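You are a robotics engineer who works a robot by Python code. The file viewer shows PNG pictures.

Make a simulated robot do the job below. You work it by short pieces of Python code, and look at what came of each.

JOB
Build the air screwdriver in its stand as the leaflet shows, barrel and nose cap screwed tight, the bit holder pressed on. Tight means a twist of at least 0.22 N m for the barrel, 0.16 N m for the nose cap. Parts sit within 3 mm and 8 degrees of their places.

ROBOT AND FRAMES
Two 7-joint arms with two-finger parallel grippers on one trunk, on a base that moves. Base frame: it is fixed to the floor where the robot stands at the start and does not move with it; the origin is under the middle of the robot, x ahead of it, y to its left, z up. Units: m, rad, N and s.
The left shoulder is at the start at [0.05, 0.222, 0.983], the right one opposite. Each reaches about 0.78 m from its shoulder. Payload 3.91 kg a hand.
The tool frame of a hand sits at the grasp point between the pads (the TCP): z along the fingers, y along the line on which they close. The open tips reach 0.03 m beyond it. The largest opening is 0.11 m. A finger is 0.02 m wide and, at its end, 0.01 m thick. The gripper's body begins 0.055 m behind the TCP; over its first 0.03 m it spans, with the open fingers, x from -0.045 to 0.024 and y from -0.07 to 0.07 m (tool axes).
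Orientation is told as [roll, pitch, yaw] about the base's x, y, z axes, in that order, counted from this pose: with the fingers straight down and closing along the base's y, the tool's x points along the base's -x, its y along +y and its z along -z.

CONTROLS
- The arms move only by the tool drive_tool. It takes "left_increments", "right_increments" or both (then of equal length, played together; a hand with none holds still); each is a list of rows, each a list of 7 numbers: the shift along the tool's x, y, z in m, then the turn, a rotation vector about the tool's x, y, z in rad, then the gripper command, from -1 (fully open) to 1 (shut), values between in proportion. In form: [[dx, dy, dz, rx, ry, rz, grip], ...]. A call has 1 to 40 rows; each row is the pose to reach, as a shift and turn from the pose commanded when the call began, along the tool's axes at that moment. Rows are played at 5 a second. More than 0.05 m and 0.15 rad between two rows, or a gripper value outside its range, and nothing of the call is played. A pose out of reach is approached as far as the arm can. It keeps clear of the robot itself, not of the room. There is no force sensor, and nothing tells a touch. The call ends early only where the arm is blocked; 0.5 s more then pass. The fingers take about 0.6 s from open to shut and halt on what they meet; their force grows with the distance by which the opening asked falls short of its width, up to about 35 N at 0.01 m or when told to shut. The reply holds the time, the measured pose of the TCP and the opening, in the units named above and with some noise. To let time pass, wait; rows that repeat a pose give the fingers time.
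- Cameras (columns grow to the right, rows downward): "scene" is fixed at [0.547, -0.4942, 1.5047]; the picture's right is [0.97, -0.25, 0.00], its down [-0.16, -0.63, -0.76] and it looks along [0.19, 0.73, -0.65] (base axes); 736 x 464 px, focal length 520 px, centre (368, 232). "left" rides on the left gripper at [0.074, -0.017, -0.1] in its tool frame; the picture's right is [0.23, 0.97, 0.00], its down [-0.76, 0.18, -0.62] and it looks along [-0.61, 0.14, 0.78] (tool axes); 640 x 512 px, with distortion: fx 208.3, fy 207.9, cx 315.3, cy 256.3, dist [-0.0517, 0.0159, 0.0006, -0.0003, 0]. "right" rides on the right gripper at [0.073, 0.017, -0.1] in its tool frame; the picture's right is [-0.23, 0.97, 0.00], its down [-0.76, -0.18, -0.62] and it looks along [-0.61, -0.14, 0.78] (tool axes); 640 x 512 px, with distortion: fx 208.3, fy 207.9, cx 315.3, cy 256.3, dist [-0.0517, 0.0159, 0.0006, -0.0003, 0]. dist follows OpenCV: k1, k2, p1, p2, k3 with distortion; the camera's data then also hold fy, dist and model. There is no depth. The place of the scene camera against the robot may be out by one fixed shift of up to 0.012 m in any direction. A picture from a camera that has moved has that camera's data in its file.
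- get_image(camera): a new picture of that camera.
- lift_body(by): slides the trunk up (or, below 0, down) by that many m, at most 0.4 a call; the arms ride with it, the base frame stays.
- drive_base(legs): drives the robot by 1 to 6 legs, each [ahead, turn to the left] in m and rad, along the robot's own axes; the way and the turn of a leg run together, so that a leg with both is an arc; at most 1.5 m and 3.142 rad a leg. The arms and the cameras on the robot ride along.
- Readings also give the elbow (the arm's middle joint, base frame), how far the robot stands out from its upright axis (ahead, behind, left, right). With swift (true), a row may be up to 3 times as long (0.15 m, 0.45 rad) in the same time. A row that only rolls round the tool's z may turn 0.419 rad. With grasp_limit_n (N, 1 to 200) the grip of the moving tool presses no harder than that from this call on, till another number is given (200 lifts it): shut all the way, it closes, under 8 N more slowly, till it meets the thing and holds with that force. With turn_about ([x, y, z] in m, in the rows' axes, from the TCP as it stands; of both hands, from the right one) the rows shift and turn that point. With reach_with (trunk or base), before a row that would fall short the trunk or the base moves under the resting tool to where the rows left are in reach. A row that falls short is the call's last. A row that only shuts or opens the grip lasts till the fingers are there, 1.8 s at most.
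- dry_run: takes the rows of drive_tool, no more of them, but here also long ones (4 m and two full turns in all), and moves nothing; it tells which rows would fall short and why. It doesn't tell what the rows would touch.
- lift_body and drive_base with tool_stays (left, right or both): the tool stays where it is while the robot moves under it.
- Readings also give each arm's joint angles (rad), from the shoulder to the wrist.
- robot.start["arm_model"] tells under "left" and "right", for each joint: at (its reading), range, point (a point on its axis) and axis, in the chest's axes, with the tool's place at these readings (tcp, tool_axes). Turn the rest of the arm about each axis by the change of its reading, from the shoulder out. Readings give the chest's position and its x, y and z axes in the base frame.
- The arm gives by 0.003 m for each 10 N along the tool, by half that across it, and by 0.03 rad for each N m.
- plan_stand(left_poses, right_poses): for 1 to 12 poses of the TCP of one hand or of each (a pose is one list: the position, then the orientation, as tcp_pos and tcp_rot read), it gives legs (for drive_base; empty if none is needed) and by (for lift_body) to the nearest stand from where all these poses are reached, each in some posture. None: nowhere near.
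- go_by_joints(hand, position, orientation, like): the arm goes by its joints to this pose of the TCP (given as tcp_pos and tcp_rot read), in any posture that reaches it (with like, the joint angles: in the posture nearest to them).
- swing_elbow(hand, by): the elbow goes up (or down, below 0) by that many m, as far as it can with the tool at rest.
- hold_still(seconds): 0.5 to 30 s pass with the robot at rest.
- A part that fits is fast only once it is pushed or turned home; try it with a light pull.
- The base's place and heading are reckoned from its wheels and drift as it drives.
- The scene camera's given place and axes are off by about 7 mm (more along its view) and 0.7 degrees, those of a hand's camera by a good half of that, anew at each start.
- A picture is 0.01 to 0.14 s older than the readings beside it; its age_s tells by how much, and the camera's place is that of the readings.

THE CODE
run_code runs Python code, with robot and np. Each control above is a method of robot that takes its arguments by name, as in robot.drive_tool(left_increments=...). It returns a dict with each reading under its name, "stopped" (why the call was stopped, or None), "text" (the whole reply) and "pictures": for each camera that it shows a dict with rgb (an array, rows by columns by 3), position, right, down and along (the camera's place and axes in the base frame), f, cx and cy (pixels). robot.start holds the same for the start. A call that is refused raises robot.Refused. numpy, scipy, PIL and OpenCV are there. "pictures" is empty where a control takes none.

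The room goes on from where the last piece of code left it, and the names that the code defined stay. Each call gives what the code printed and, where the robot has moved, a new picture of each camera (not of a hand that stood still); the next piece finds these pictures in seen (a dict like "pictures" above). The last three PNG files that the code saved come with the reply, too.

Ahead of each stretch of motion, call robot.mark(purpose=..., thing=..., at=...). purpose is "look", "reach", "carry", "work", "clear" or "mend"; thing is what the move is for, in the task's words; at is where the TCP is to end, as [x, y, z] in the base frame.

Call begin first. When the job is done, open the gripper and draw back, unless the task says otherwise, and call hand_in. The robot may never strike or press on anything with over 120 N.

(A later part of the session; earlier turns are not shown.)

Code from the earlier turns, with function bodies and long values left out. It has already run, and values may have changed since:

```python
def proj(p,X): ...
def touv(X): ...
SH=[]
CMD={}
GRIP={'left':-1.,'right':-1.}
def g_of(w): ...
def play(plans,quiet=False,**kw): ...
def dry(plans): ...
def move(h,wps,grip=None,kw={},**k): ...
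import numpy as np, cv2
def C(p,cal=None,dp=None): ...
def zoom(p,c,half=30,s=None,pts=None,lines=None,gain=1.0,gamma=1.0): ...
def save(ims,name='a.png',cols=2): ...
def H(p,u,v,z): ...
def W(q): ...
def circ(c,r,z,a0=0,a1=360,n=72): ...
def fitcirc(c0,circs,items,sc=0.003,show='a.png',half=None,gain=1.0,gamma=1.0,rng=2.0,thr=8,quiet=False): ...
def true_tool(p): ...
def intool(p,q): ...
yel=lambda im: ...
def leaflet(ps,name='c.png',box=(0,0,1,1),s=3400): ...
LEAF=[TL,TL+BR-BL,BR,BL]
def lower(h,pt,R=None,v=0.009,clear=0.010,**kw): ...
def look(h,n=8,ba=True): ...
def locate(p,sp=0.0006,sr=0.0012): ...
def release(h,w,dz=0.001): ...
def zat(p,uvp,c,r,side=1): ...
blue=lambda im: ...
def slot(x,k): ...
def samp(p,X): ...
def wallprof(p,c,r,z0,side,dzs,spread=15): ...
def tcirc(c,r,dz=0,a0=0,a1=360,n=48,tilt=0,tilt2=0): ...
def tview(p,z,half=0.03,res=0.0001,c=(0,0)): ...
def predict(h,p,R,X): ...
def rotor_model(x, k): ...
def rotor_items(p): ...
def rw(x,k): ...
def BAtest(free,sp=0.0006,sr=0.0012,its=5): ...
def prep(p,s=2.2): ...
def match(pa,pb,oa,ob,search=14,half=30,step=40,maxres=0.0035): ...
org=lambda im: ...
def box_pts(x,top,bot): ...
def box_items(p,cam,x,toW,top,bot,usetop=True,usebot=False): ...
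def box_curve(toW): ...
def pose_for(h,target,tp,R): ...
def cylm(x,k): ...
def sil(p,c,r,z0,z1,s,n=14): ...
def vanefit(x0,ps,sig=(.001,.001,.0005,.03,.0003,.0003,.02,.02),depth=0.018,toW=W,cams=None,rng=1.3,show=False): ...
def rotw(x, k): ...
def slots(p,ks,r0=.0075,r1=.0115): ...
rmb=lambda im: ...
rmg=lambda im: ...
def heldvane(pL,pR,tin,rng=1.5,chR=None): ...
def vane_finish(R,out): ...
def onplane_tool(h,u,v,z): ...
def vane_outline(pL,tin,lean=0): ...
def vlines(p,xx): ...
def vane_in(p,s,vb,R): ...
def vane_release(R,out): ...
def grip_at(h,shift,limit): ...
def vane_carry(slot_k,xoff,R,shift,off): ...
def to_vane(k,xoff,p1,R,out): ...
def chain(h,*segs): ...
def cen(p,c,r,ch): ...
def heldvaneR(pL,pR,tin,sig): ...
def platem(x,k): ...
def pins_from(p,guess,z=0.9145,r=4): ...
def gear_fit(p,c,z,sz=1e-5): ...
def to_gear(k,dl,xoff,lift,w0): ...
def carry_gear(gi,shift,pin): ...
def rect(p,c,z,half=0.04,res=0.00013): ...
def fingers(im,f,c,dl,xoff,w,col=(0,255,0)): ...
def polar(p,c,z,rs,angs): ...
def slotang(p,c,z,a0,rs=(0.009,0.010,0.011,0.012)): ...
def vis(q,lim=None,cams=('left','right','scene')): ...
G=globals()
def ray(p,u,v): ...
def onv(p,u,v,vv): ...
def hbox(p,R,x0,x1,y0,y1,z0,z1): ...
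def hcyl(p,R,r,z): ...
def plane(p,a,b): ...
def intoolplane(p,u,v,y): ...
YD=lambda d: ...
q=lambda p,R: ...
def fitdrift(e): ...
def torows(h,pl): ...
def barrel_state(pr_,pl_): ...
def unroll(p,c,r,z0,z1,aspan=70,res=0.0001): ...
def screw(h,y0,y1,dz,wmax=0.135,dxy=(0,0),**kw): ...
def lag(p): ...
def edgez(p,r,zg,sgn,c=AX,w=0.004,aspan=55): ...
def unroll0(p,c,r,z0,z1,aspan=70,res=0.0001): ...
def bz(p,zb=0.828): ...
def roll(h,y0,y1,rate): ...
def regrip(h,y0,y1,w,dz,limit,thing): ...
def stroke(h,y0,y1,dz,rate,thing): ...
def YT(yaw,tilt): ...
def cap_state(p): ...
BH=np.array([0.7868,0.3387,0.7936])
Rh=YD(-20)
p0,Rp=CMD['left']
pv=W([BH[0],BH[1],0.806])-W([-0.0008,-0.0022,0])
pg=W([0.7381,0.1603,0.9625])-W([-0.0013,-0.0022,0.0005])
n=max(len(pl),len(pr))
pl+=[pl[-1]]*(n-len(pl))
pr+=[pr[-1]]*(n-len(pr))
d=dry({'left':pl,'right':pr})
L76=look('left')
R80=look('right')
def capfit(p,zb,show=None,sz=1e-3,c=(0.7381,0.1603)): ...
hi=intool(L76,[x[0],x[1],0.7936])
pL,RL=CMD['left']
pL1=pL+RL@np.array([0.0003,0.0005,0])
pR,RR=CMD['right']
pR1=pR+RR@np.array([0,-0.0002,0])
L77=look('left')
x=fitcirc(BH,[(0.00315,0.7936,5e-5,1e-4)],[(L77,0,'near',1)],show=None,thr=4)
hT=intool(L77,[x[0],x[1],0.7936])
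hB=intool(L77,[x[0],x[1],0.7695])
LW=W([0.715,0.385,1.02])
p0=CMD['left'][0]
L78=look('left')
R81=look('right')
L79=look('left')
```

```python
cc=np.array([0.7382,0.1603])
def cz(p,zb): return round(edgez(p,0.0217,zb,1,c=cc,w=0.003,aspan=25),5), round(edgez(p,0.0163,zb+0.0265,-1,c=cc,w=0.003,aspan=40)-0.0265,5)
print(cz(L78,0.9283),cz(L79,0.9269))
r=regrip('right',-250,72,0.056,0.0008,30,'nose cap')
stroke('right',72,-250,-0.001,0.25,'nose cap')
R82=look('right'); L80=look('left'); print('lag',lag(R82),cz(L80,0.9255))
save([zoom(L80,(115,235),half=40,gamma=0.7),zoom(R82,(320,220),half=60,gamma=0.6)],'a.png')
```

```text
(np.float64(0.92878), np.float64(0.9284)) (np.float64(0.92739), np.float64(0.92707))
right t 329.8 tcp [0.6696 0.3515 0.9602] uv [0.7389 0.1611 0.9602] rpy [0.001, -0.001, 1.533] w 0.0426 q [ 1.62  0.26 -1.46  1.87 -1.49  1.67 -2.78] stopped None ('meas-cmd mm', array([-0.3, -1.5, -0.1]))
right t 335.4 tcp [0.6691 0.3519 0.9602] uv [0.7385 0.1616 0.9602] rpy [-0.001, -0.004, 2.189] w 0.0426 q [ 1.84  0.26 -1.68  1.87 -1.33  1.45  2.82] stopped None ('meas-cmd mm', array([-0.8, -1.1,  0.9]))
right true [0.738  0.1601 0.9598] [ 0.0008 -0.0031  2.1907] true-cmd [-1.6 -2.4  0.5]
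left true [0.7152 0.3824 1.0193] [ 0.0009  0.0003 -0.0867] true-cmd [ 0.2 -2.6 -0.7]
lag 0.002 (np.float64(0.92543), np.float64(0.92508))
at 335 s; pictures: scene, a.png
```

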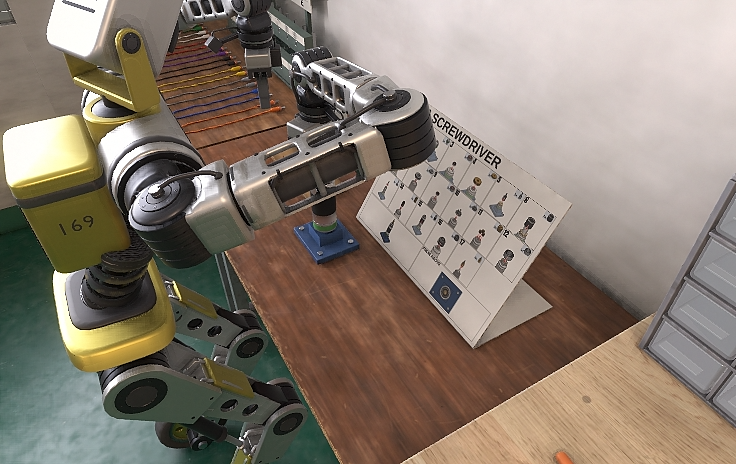

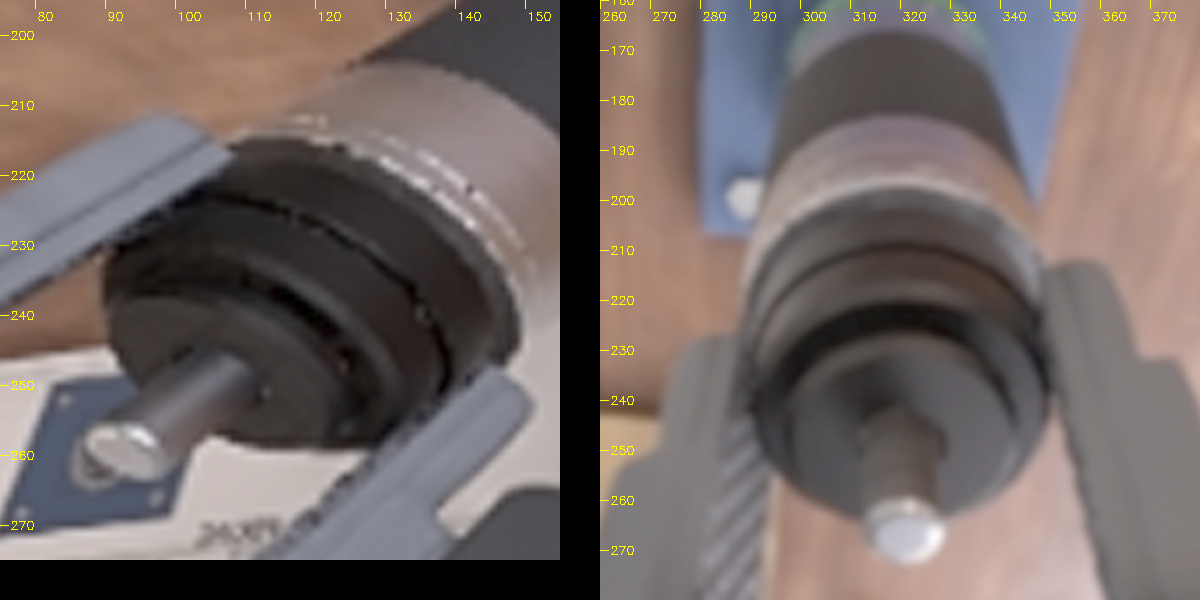

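```python
r=regrip('right',-250,72,0.056,-0.0003,30,'nose cap')
stroke('right',72,-110,-0.0007,0.2,'nose cap')
R83=look('right'); L81=look('left'); print('lag',lag(R83),cz(L81,0.9245))
save([zoom(L81,(115,235),half=40,gamma=0.7),zoom(R83,(320,220),half=60,gamma=0.6)],'a.png')
```

```text
right t 340.5 tcp [0.6682 0.3519 0.9593] uv [0.7377 0.1618 0.9593] rpy [0.002, -0.001, 1.533] w 0.0426 q [ 1.61  0.26 -1.46  1.87 -1.5   1.68 -2.78] stopped None ('meas-cmd mm', array([-1.7, -1.1,  0.3]))
right t 344.7 tcp [0.6696 0.3518 0.9592] uv [0.739  0.1614 0.9592] rpy [-0.001, -0.001, -1.648] w 0.0428 q [ 1.71  0.26 -1.56  1.87 -1.42  1.57  0.39] stopped None ('meas-cmd mm', array([-0.3, -1.2,  0.9]))
right true [0.739  0.1611 0.9592] [-0.0016 -0.0036 -1.6458] true-cmd [-0.6 -1.3  0.9]
left true [0.715  0.3822 1.0195] [ 0.0011  0.0003 -0.0867] true-cmd [ 0.  -2.8 -0.5]
lag 0.0052 (np.float64(0.92202), np.float64(0.92418))
at 345 s; pictures: scene, right, a.png
```

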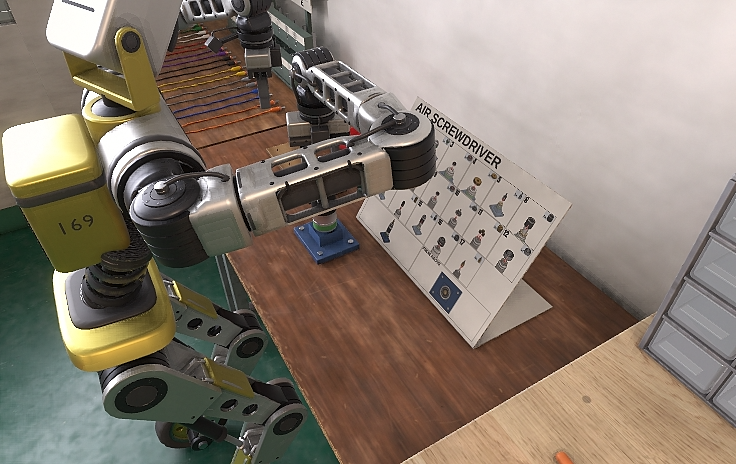

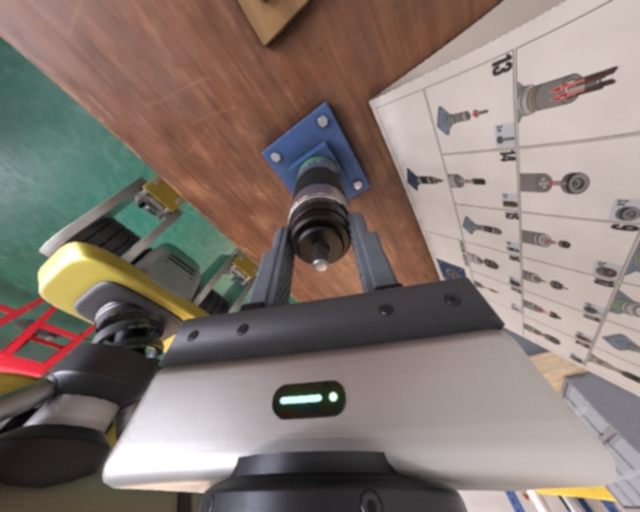

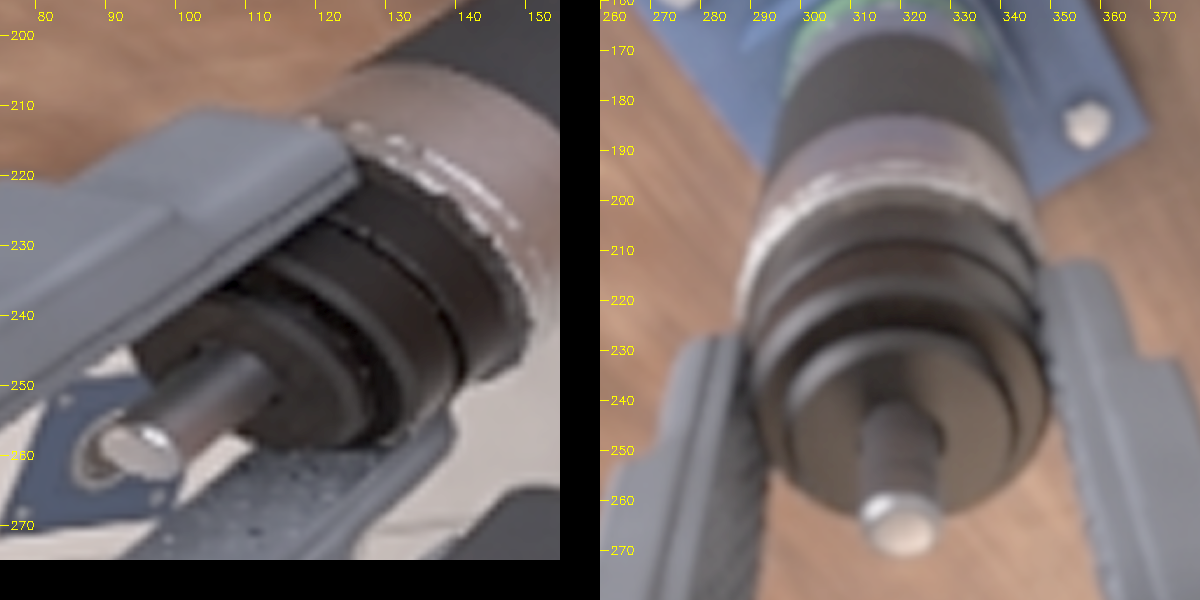

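```python
stroke('right',-110,-250,-0.0006,0.16,'nose cap')
R84=look('right'); L82=look('left'); print('lag',lag(R84),cz(L82,0.9237))
save([zoom(L82,(115,235),half=40,gamma=0.7),zoom(R84,(320,220),half=60,gamma=0.6)],'a.png')
```

```text
right t 348.6 tcp [0.669  0.3529 0.9585] uv [0.7387 0.1626 0.9585] rpy [0.003, -0.002, 2.196] w 0.0428 q [ 1.83  0.26 -1.68  1.87 -1.35  1.45  2.82] stopped None ('meas-cmd mm', array([-0.9, -0.1,  0.8]))
right true [0.738  0.1603 0.9584] [ 0.0002 -0.0014  2.1951] true-cmd [-1.6 -2.2  0.7]
left true [0.7152 0.3824 1.0194] [ 0.0008  0.0002 -0.0866] true-cmd [ 0.2 -2.6 -0.6]
lag 0.0065 (np.float64(0.92227), np.float64(0.92485))
at 349 s; pictures: scene, right, a.png
```

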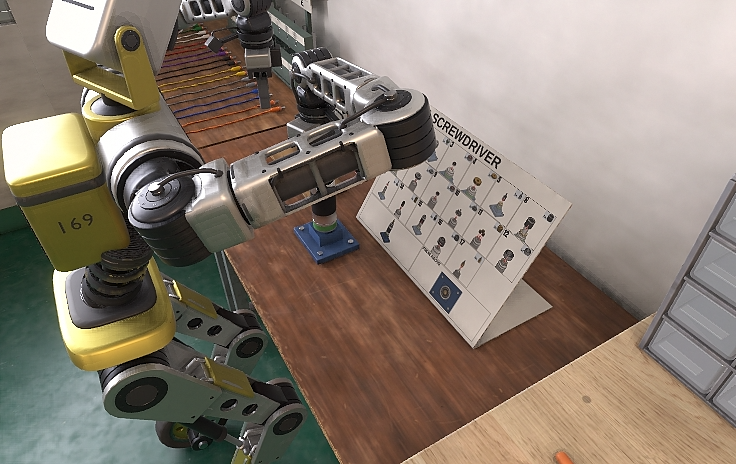

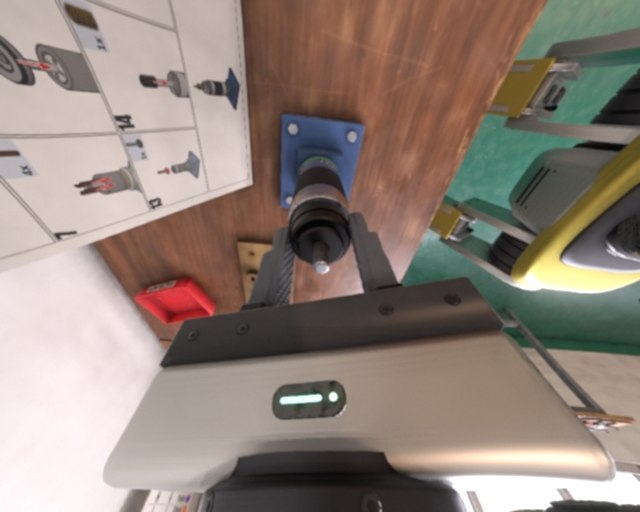

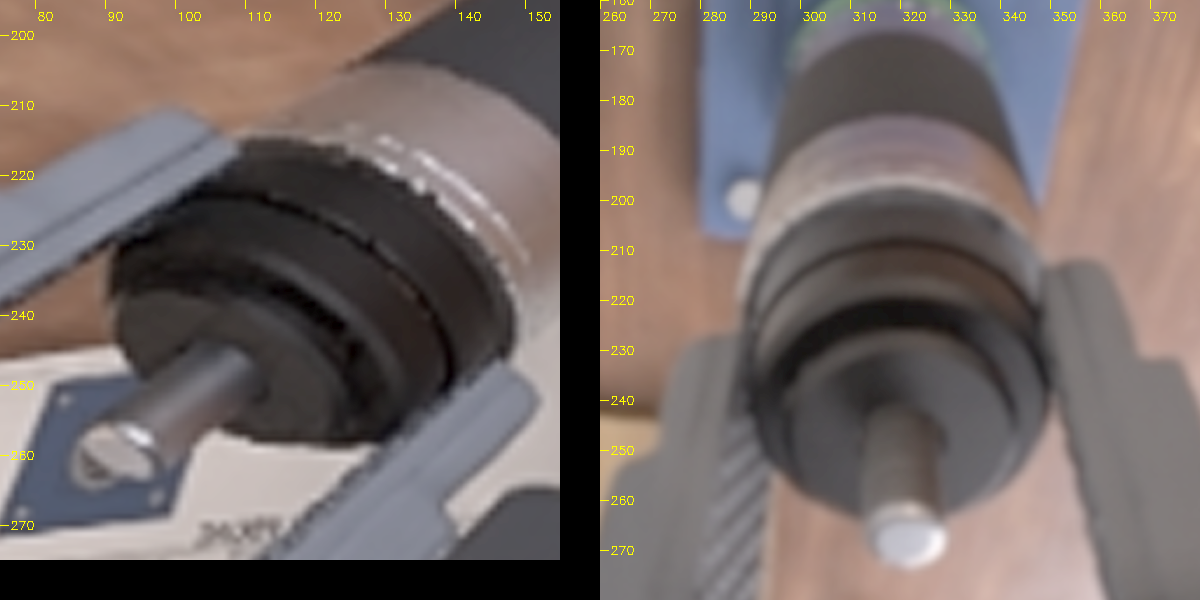

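```python
r=regrip('right',-250,72,0.056,0.0,35,'nose cap')
R85=look('right'); print('lag',lag(R85))
stroke('right',72,-70,-0.0004,0.15,'nose cap')
R86=look('right'); L83=look('left'); print('lag',lag(R86),cz(L83,0.9237))
```

```text
right t 353.9 tcp [0.6692 0.3529 0.9589] uv [0.7389 0.1625 0.9589] rpy [0.004, 0.0, 1.527] w 0.0425 q [ 1.61  0.26 -1.46  1.87 -1.5   1.67 -2.77] stopped None ('meas-cmd mm', array([-0.7, -0.1,  1.2]))
right true [0.7374 0.1599 0.959 ] [-0.0011 -0.003   1.5279] true-cmd [-2.2 -2.5  1.3]
lag 0.0025
right t 358.4 tcp [0.6689 0.3533 0.9581] uv [0.7387 0.163  0.9581] rpy [0.0, -0.002, -0.935] w 0.0425 q [ 1.68  0.26 -1.53  1.87 -1.45  1.61 -0.31] stopped None ('meas-cmd mm', array([-1. ,  0.3,  0.8]))
right true [0.7384 0.1615 0.9579] [-0.0026 -0.003  -0.9353] true-cmd [-1.2 -0.9  0.6]
left true [0.7151 0.3822 1.0195] [ 0.0011  0.0001 -0.0867] true-cmd [ 0.1 -2.8 -0.5]
lag 0.0176 (np.float64(0.92169), np.float64(0.92384))
at 358 s; pictures: scene, right
```

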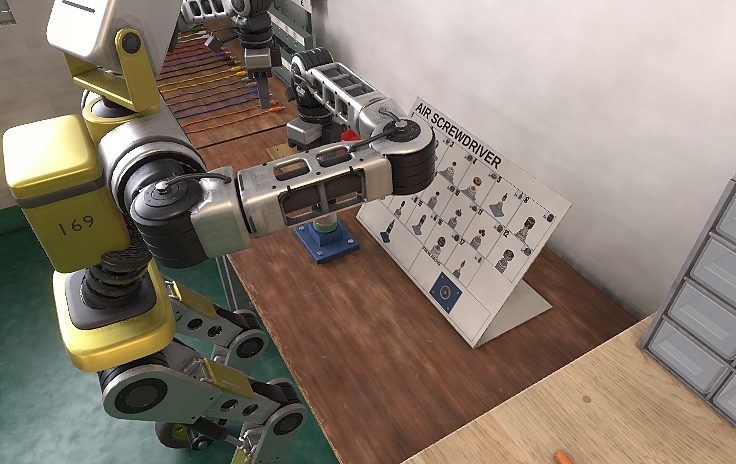

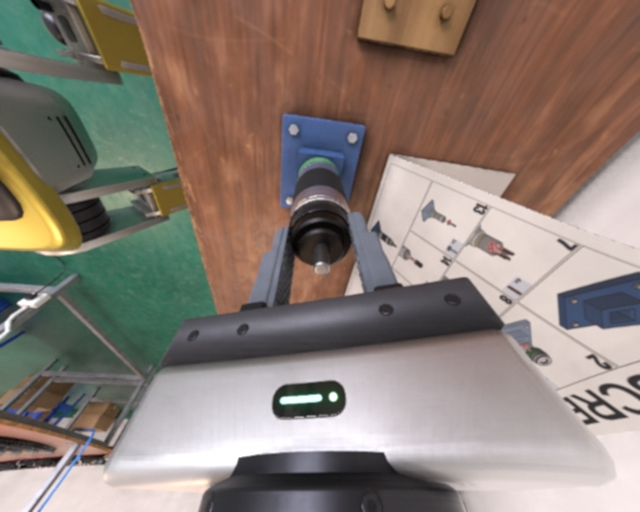

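```python
p0,Rp=CMD['right']; RW3=W([0.70,-0.06,1.0])
robot.mark(purpose='clear',thing='nose cap',at=RW3.tolist())
play({'right':[(p0,YD(-69.4),1.0),(p0+[0,0,0.0005],YD(-69.2),g_of(0.06))]},quiet=True)
pr=chain('right',dict(wps=[(p0+W([0,-0.004,0.03]),YD(-69)),(p0+W([-0.005,-0.06,0.058]),YD(-52)),(RW3,YD(20))],vmax=0.024,wmax=0.12))
pL,RL=CMD['left']
hov=W([0.7382,0.1606,0.979])-RL@hB-W([0.0,-0.0022,-0.0003])
pl=[(pL,RL,1.0)]*7+chain('left',dict(wps=[(hov+W([-0.004,0.04,0.011]),RL),(hov,RL)],vmax=0.022))
n=max(len(pl),len(pr)); pl+=[pl[-1]]*(n-len(pl)); pr+=[pr[-1]]*(n-len(pr))
dist=[round(float(np.linalg.norm((a[0]-b[0])[:2])),3) for a,b in zip(pl,pr)]; print(dist)
robot.mark(purpose='carry',thing='bit holder',at=(hov-[0,0,0.025]).tolist())
d=dry({'left':pl,'right':pr}); print(d)
if 'every row' in d and min(dist)>0.2:
    play({'left':pl,'right':pr})
    L84=look('left'); R87=look('right')
    t,Rt=true_tool(L84); print('holder bottom',touv(t+Rt@hB))
    save([zoom(L84,(315,215),half=45,gamma=0.7),zoom(R87,(555,280),half=50,gamma=0.8)],'a.png')
```

```text
[0.224, 0.227, 0.239, 0.263, 0.284, 0.301, 0.317, 0.326, 0.325, 0.321, 0.316, 0.31, 0.304, 0.298, 0.291, 0.281, 0.267, 0.248, 0.233, 0.226]
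every row is in reach
left t 364.2 tcp [0.6684 0.353  1.0154] uv [0.7381 0.1628 1.0154] rpy [-0.001, -0.001, -0.088] w 0.0161 q [ 1.77  0.31 -1.44  1.87  1.81 -1.7   1.22] stopped None ('meas-cmd mm', array([-0.3,  0.2, -0.6]))
right t 364.2 tcp [0.6895 0.1278 1.0003] uv [ 0.6987 -0.0599  1.0003] rpy [0.0, 0.004, 0.619] w 0.0604 q [ 1.58  1.06 -1.23  2.32 -1.32  1.82 -2.2 ] stopped None ('meas-cmd mm', array([-1.3, -0.2,  0.3]))
left true [0.7375 0.1602 1.0159] [ 0.0007 -0.0009 -0.0869] true-cmd [-0.9 -2.4 -0.1]
right true [ 0.6988 -0.0609  1.0006] [-0.0018  0.0037  0.6192] true-cmd [-1.2 -0.9  0.6]
holder bottom [0.7374 0.1604 0.9792]
at 364 s; pictures: scene, right, left, a.png
```

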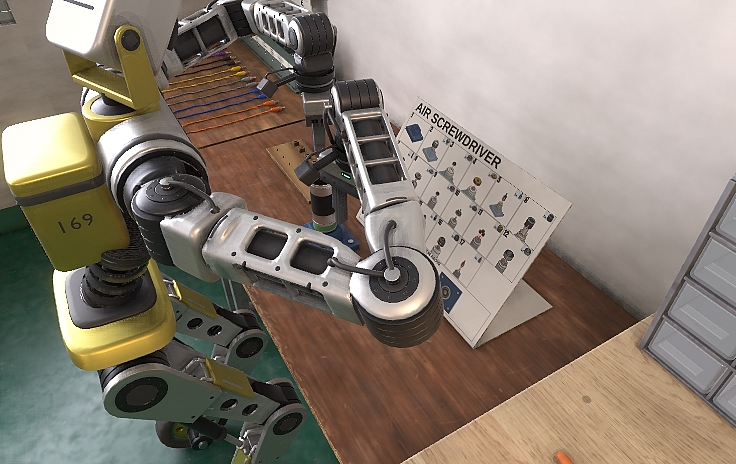

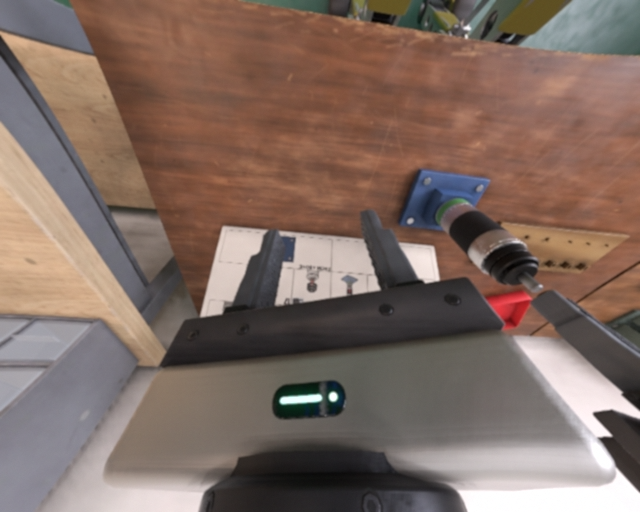

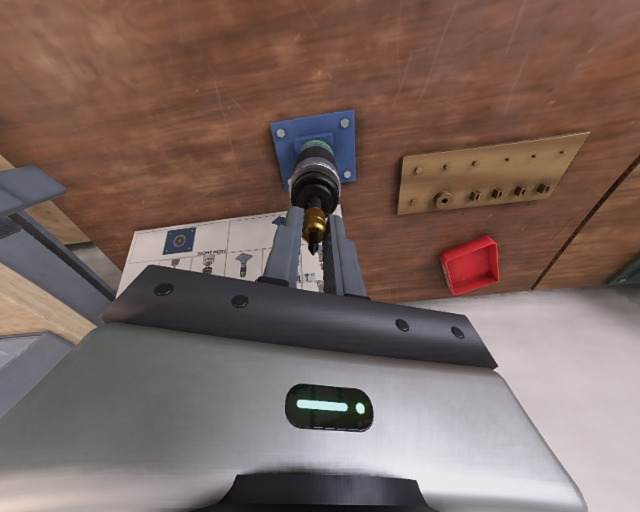

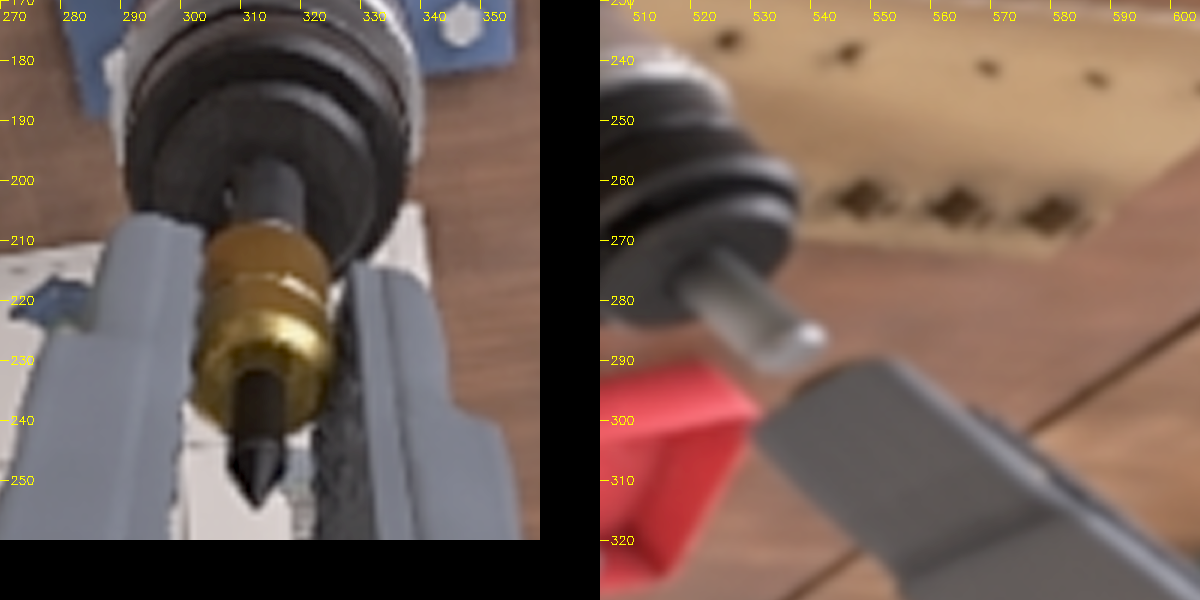

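```python
xc=fitcirc([0.7382,0.1606],[(0.0163,0.9495,1e-4,1e-3),(0.02065,0.9436,1e-4,1e-3)],[(q,k,'near',-1) for q in (L84,R87) for k in (0,1)],show='b.png',thr=4,gamma=0.6)
t,Rt=true_tool(L84); hb=touv(t+Rt@hB)
xh=fitcirc(hb,[(0.00315,hb[2]+0.0241,5e-5,1e-4)],[(L84,0,'near',1)],show=None,thr=4)
xh2=fitcirc(hb,[(0.0081,hb[2],1e-4,1e-4)],[(L84,0,'near',-1,yel)],show=None,thr=4)
print('same in the grasp picture'); t7,R7_=true_tool(L77); h7=touv(t7+R7_@hB)
print(h7, fitcirc(h7,[(0.0081,h7[2],1e-4,1e-4)],[(L77,0,'near',-1,yel)],show=None,thr=4,quiet=True))
print('tip',H(R87,537.3,288,0.9700))
for c in ([0.7382,0.1606],):
    save([zoom(L84,(315,203),half=15,gamma=0.6,lines=[proj(C(L84),circ(c,0.00475,z)) for z in (0.9695,0.951)]),zoom(R87,(531,283),half=15,gamma=0.8,lines=[proj(C(R87),circ(c,0.00475,z)) for z in (0.9695,0.951)])],'a.png')
```

```text
centre [0.7382 0.1605] sd [0.12 0.08] | dia,z [(np.float64(32.11), np.float64(0.9497), np.float64(0.14)), (np.float64(42.11), np.float64(0.9444), np.float64(0.17))] [(0.11, 48), (0.22, 23), (0.15, 48), (0.1, 37)]
centre [0.7373 0.1604] sd [0.15 0.13] | dia,z [(np.float64(6.29), np.float64(1.0033), np.float64(0.1))] [(0.08, 48)]
centre [0.7369 0.1604] sd [0.15 0.11] | dia,z [(np.float64(16.21), np.float64(0.9792), np.float64(0.1))] [(0.21, 48)]
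same in the grasp picture
[0.787  0.3382 0.7695] [0.7868 0.3382 0.0081 0.7695]
tip [0.7373 0.1615 0.97  ]
at 364 s; pictures: b.png, a.png
```

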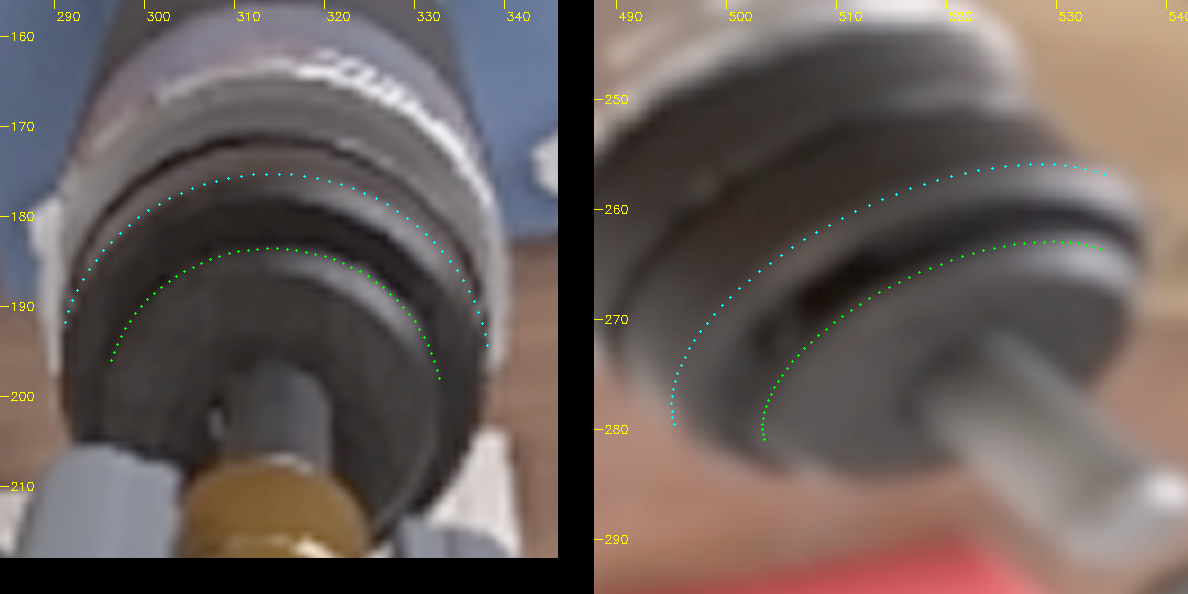

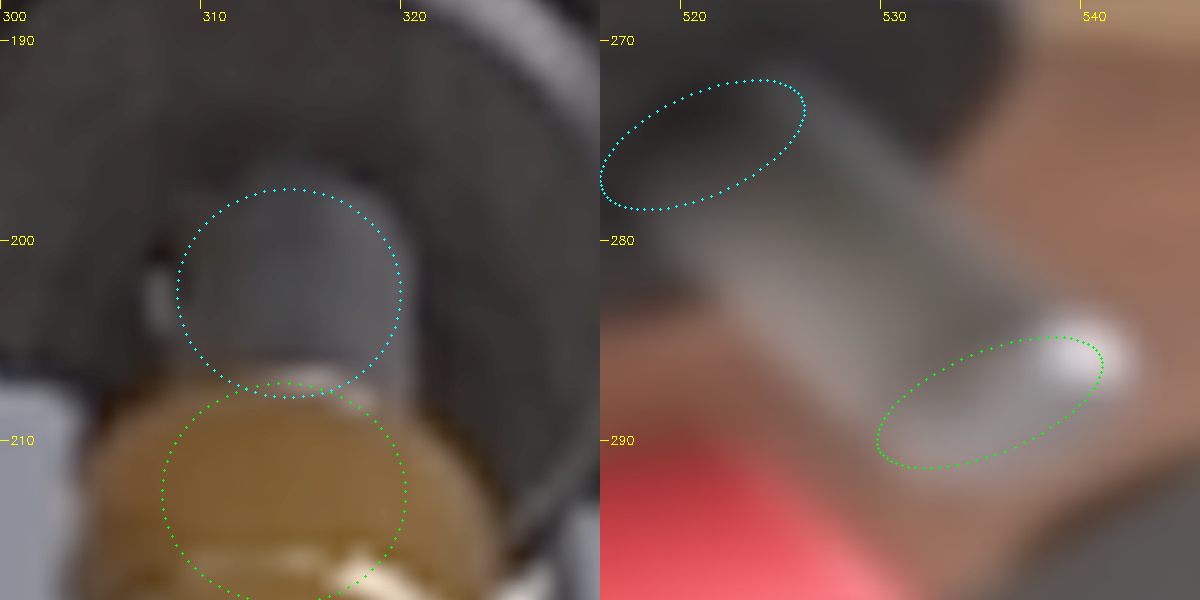

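```python
p0,Rp=CMD['left']
pt=p0+W([0.0005,0.0007,0.961-0.9792])
robot.mark(purpose='work',thing='bit holder',at=(pt-[0,0,0.009]).tolist())
move('left',[(np.r_[pt[:2],p0[2]-0.005],Rp),(pt,Rp)],vmax=0.003)
def holder_state(p):
    t,Rt=true_tool(p); hb=touv(t+Rt@hB)
    x=fitcirc(hb,[(0.00315,hb[2]+0.0241,5e-5,1e-4)],[(p,0,'near',1)],show=None,thr=4,quiet=True)
    q=intool(p,[x[0],x[1],hb[2]+0.0241]); print('holder bottom by hand',hb,'| bit foot in tool',q*1000); return hb
L85=look('left'); R88=look('right'); holder_state(L85)
save([zoom(L85,(315,215),half=45,gamma=0.7),zoom(R88,(540,280),half=40,gamma=0.8)],'a.png')
```

```text
left t 366.5 tcp [0.6697 0.3516 0.9998] uv [0.739  0.1611 0.9998] rpy [-0.001, -0.002, -0.086] w 0.0161 q [ 1.74  0.32 -1.46  1.89  1.77 -1.67  1.22] stopped None ('meas-cmd mm', array([ 0.7, -2. ,  2. ]))
left true [0.7382 0.1609 0.9995] [ 0.0002 -0.0034 -0.0858] true-cmd [-0.7 -2.3  1.7]
right true [ 0.6986 -0.0609  1.0006] [-0.0018  0.0035  0.6192] true-cmd [-1.4 -0.9  0.6]
holder bottom by hand [0.7381 0.1612 0.9628] | bit foot in tool [ 0.2619  0.1371 12.5708]
at 366 s; pictures: scene, left, a.png
```

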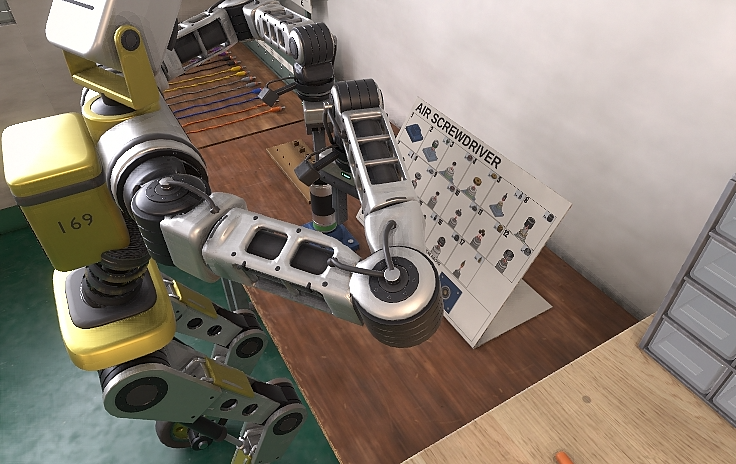

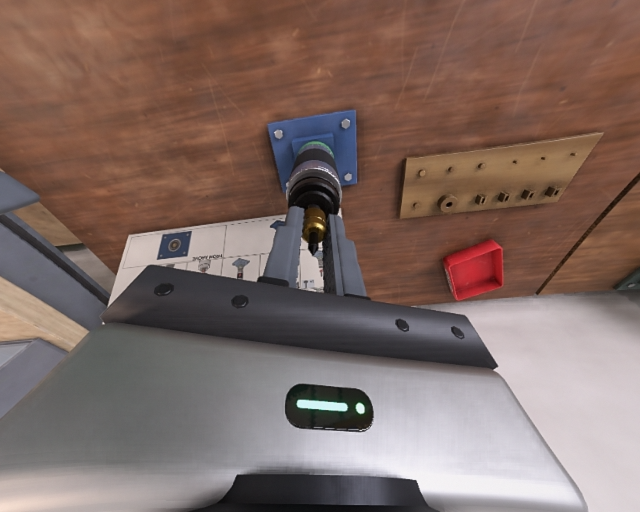

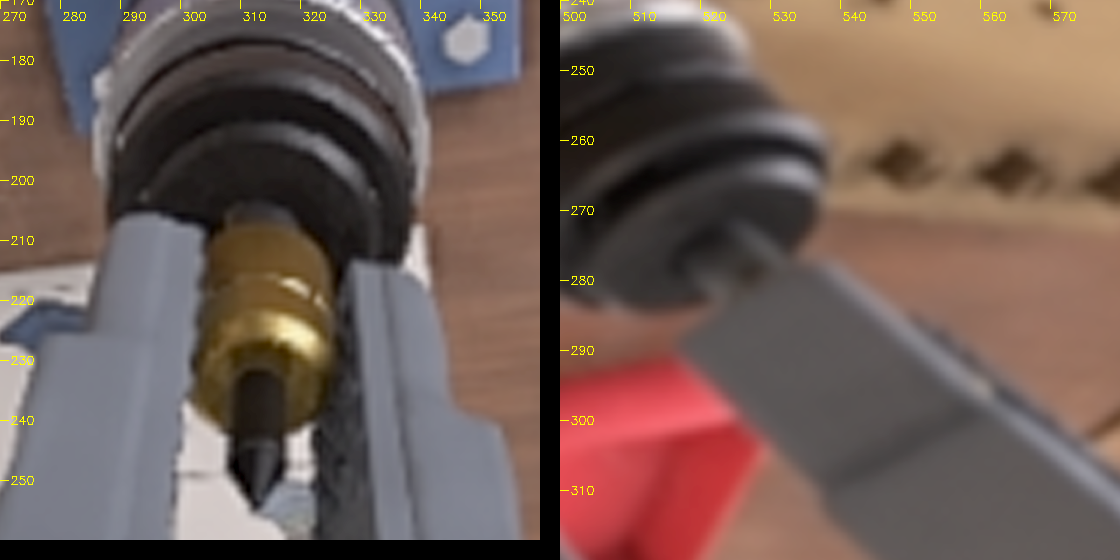

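```python
p0,Rp=CMD['left']; pt=p0-[0,0,0.007]
robot.mark(purpose='work',thing='bit holder',at=pt.tolist())
move('left',[(pt,Rp)],vmax=0.0015,kw=dict(grasp_limit_n=40))
L86=look('left'); R89=look('right'); holder_state(L86)
save([zoom(L86,(315,215),half=45,gamma=0.7),zoom(R89,(540,280),half=40,gamma=0.8)],'a.png')
```

```text
left t 368.0 tcp [0.6699 0.3525 0.9944] uv [0.7395 0.1619 0.9944] rpy [-0.001, -0.002, -0.086] w 0.0161 q [ 1.73  0.32 -1.47  1.89  1.76 -1.66  1.23] stopped None ('meas-cmd mm', array([ 0.9, -1.1,  3.6]))
left true [0.7385 0.1609 0.9938] [ 0.0002 -0.0034 -0.0857] true-cmd [-0.4 -2.4  3.1]
right true [ 0.6985 -0.0608  1.0006] [-0.0018  0.0035  0.6192] true-cmd [-1.5 -0.8  0.6]
holder bottom by hand [0.7384 0.1611 0.9572] | bit foot in tool [ 0.2574  0.1259 12.5709]
at 368 s; pictures: scene, left, a.png
```

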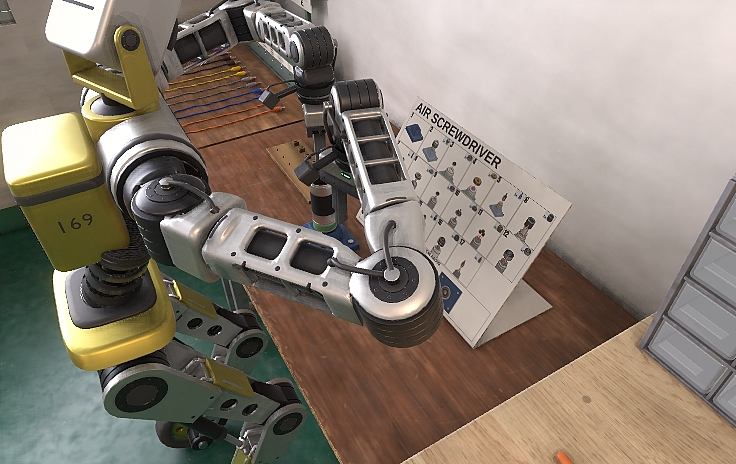

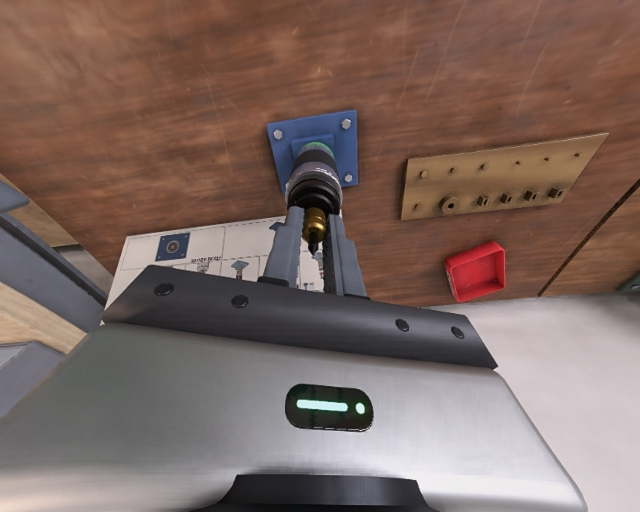

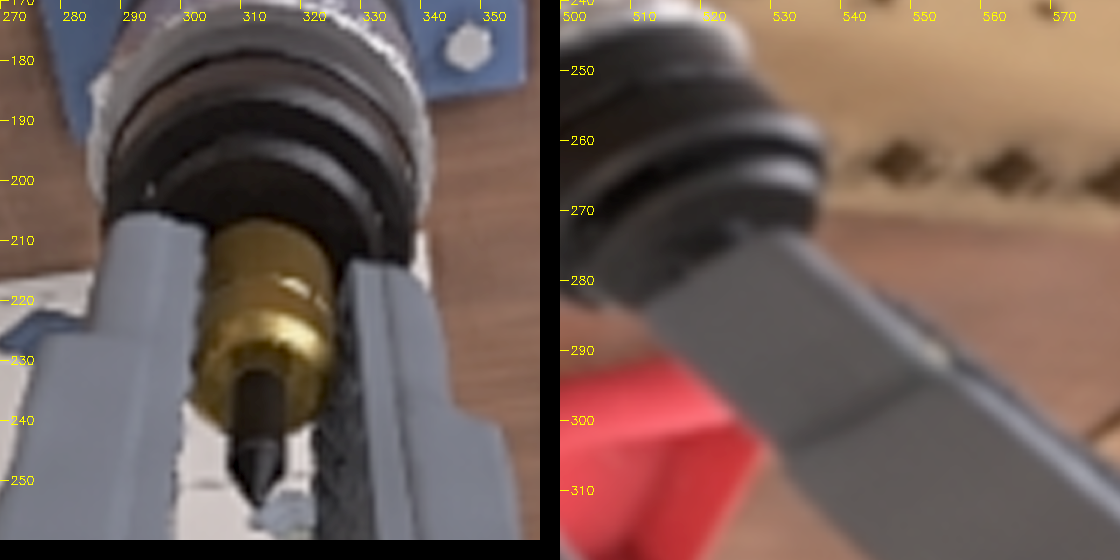

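```python
p0,Rp=CMD['left']; pt=p0-[0,0,0.005]
robot.mark(purpose='work',thing='bit holder',at=pt.tolist())
move('left',[(pt,Rp)],vmax=0.0015)
L87=look('left'); R90=look('right'); holder_state(L87)
save([zoom(L87,(315,215),half=45,gamma=0.7),zoom(R90,(540,280),half=40,gamma=0.8)],'a.png')
```

```text
left t 369.5 tcp [0.669  0.3507 0.9925] uv [0.7381 0.1605 0.9925] rpy [-0.002, -0.006, -0.085] w 0.0159 q [ 1.72  0.32 -1.47  1.89  1.75 -1.66  1.23] stopped None ('meas-cmd mm', array([-0. , -2.9,  6.7]))
left true [0.7383 0.1604 0.9926] [-0.0003 -0.0062 -0.0859] true-cmd [-0.6 -2.9  6.9]
right true [ 0.6982 -0.0608  1.0007] [-0.002   0.0032  0.6192] true-cmd [-1.8 -0.8  0.7]
holder bottom by hand [0.7383 0.1605 0.956 ] | bit foot in tool [-0.4211  0.2512 12.5747]
at 370 s; pictures: scene, a.png
```

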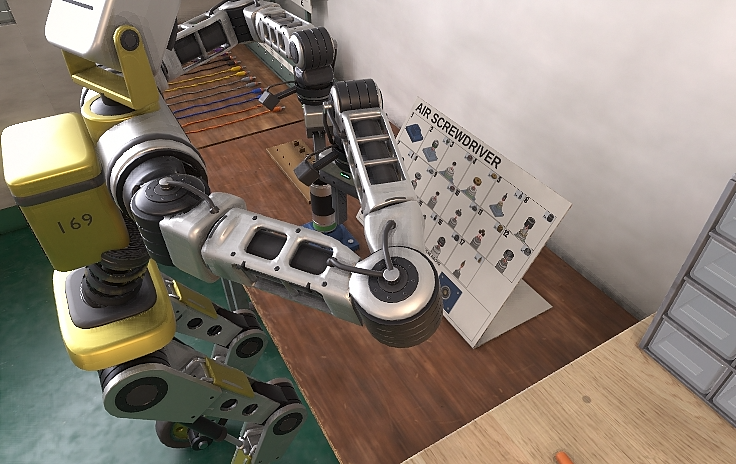

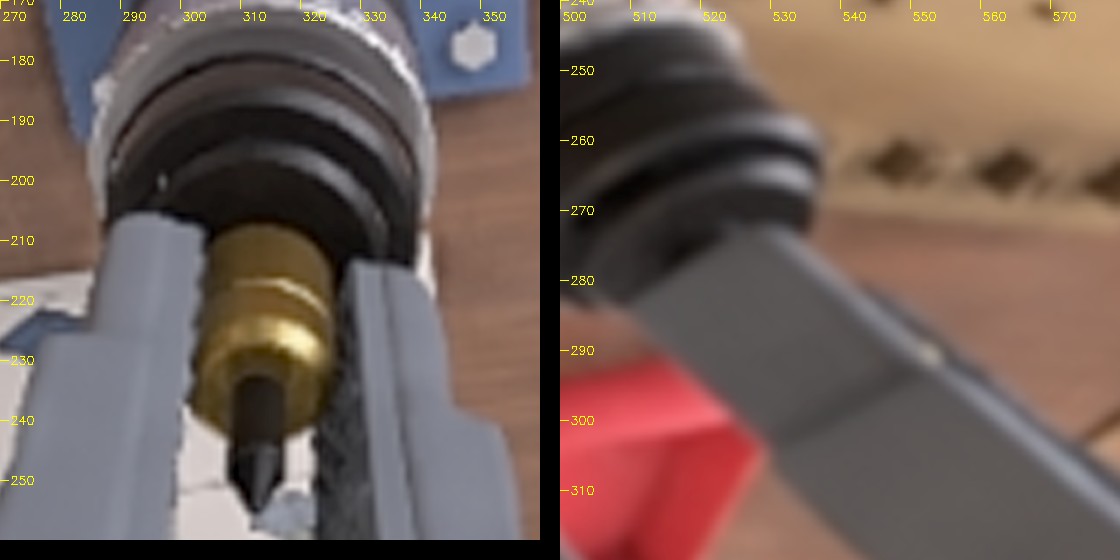

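```python
o=LEAF[0]; ex=LEAF[1]-LEAF[0]; ey=LEAF[3]-LEAF[0]
def leafpt(a,b): return o+a*ex+b*ey
names={id(v):k for k,v in G.items() if isinstance(v,dict) and 'rgb' in v and k[0] in 'LRS' and k[1:].isdigit()}
def best(a,b):
    out=[]
    for p in SH:
        if p['cam']=='scene': continue
        c=C(p); X=leafpt(a,b); d=X-c['position']
        if d@c['along']/np.linalg.norm(d)<0.45: continue
        q=proj(c,np.array([X,X+0.001*ey/np.linalg.norm(ey),X+0.001*ex/np.linalg.norm(ex)]))
        lim=(270+0.17*(q[0,0]-150)) if p['cam']=='left' else (320-0.145*(q[0,0]-185))
        if 5<q[0,0]<635 and 5<q[0,1]<(lim if 120<q[0,0]<490 else 330): out.append((round(float(np.sqrt(abs(np.cross(q[1]-q[0],q[2]-q[0])))),2),round(float(np.linalg.norm(q[1]-q[0])),2),names.get(id(p)),q[0].round()))
    return sorted(out,key=lambda t:-t[0])
bb=best(0.268,0.81); print(bb[:14]); print([b for b in bb if b[2] and b[2][0]=='L'][:8])
b17=best(0.75,0.66); print(b17[:8])
sel=[G[b[2]] for b in bb if b[2]][:3]+[G[b[2]] for b in bb if b[2] and b[2][0]=='L'][:3]
ims=[]
for p in sel:
    a=np.arange(0.21,0.33,1/(7000*np.linalg.norm(ex))); b_=np.arange(0.765,0.975,1/(9000*np.linalg.norm(ey)))
    a=np.arange(0.225,0.31,1/(9000*np.linalg.norm(ex)))
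    X=o+a[None,:,None]*ex+b_[:,None,None]*ey; uv=proj(C(p),X.reshape(-1,3)).reshape(*X.shape[:2],2).astype(np.float32); ims.append(cv2.remap(p['rgb'],uv[...,0],uv[...,1],cv2.INTER_CUBIC))
save(ims,'a.png',cols=3)
```

```text
[(1.25, 1.1, 'R69', array([187.,  85.])), (1.25, 1.09, 'R72', array([184.,  91.])), (1.22, 1.06, 'R67', array([185.,  94.])), (1.09, 0.92, 'R84', array([201.,  85.])), (1.08, 0.91, 'R82', array([201.,  86.])), (1.07, 0.91, 'R81', array([203.,  86.])), (1.06, 1.06, 'R6', array([195., 300.])), (1.03, 0.96, None, array([546., 206.])), (0.93, 0.83, 'R65', array([188., 182.])), (0.93, 0.84, 'R73', array([187., 188.])), (0.92, 0.82, 'R64', array([189., 181.])), (0.92, 0.83, 'R68', array([189., 187.])), (0.92, 0.83, 'R70', array([188., 188.])), (0.87, 0.84, 'R5', array([213., 267.]))]
[(0.86, 0.78, 'L46', array([198., 200.])), (0.8, 0.91, 'L8', array([406., 290.])), (0.79, 0.71, 'L45', array([206., 194.])), (0.78, 0.75, 'L21', array([236., 255.])), (0.78, 0.73, 'L49', array([218., 237.])), (0.74, 0.81, 'L13', array([399., 276.])), (0.72, 0.79, 'L7', array([398., 273.])), (0.72, 0.75, 'L29', array([398., 256.]))]
[(1.15, 1.1, 'L48', array([ 16., 184.])), (1.08, 0.97, 'R59', array([369.,  66.])), (1.02, 1.06, 'L21', array([ 35., 259.])), (1.01, 1.12, 'R12', array([ 48., 326.])), (0.89, 0.96, 'R19', array([ 70., 307.])), (0.88, 0.95, 'R11', array([ 72., 306.])), (0.87, 0.88, 'L20', array([ 65., 241.])), (0.86, 0.89, 'L18', array([ 66., 268.]))]
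at 370 s; pictures: a.png
```

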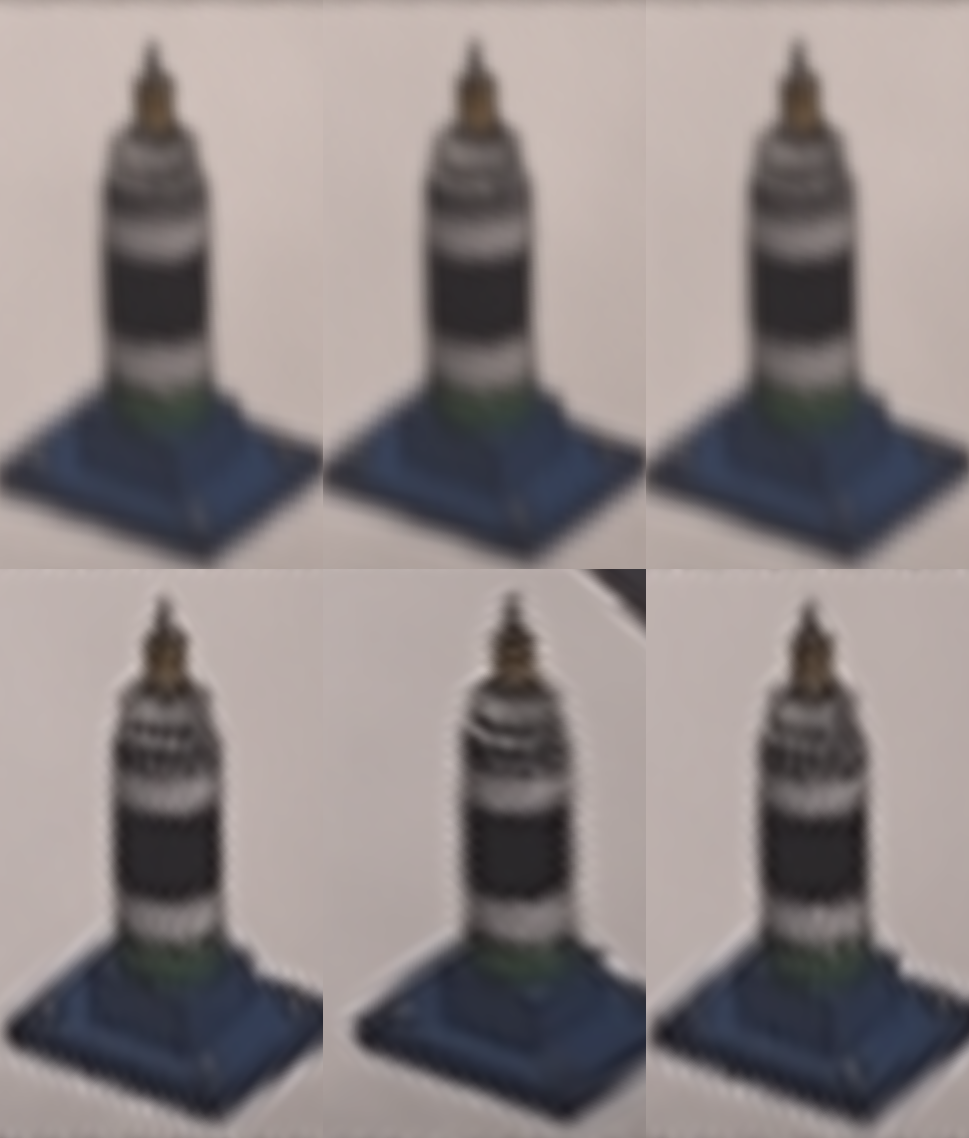

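```python
def leafim(p,box,s):
    a=np.arange(box[0],box[2],1/(s*np.linalg.norm(ex))); b_=np.arange(box[1],box[3],1/(s*np.linalg.norm(ey)))
    X=o+a[None,:,None]*ex+b_[:,None,None]*ey; uv=proj(C(p),X.reshape(-1,3)).reshape(*X.shape[:2],2).astype(np.float32); return cv2.remap(p['rgb'],uv[...,0],uv[...,1],cv2.INTER_CUBIC)
def stackims(ims):
    ref=ims[0].astype(np.float32); g0=cv2.GaussianBlur(ref.mean(2),(0,0),4); acc=[ref/np.percentile(ref,90,axis=(0,1))]
    for im in ims[1:]:
        im=im.astype(np.float32); g=cv2.GaussianBlur(im.mean(2),(0,0),4); M=np.eye(2,3,dtype=np.float32); sh,_=cv2.phaseCorrelate(g0-g0.mean(),g-g.mean()); M[:,2]=sh
        try: _,M=cv2.findTransformECC(g0,g,M,cv2.MOTION_AFFINE,(3,100,1e-5),None,5)
        except Exception: continue
        w=cv2.warpAffine(im,M,ref.shape[1::-1],flags=cv2.INTER_CUBIC|cv2.WARP_INVERSE_MAP,borderMode=cv2.BORDER_REPLICATE); acc.append(w/np.percentile(w,90,axis=(0,1)))
    return (np.clip(np.mean(acc,0),0,1.1)**0.8*225).astype(np.uint8)
box=(0.21,0.765,0.325,0.975)
A=stackims([leafim(G[n],box,12000) for n in ('L46','L45','L49','L48','L21','L7')])
B=stackims([leafim(G[n],box,12000) for n in ('R69','R72','R67','R84','R82','R81')])
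for im in (A,B):
    for y in range(0,im.shape[0],50): cv2.line(im,(0,y),(12,y),(255,0,0),1); cv2.putText(im,str(y),(14,y+4),0,0.4,(255,0,0),1)
save([A,B],'a.png')
box=(0.51,0.545,0.84,0.77)
save([leafim(G[n],box,6000) for n in ('L48','R59')],'b.png',cols=1)
```

```text
at 370 s; pictures: a.png, b.png
```

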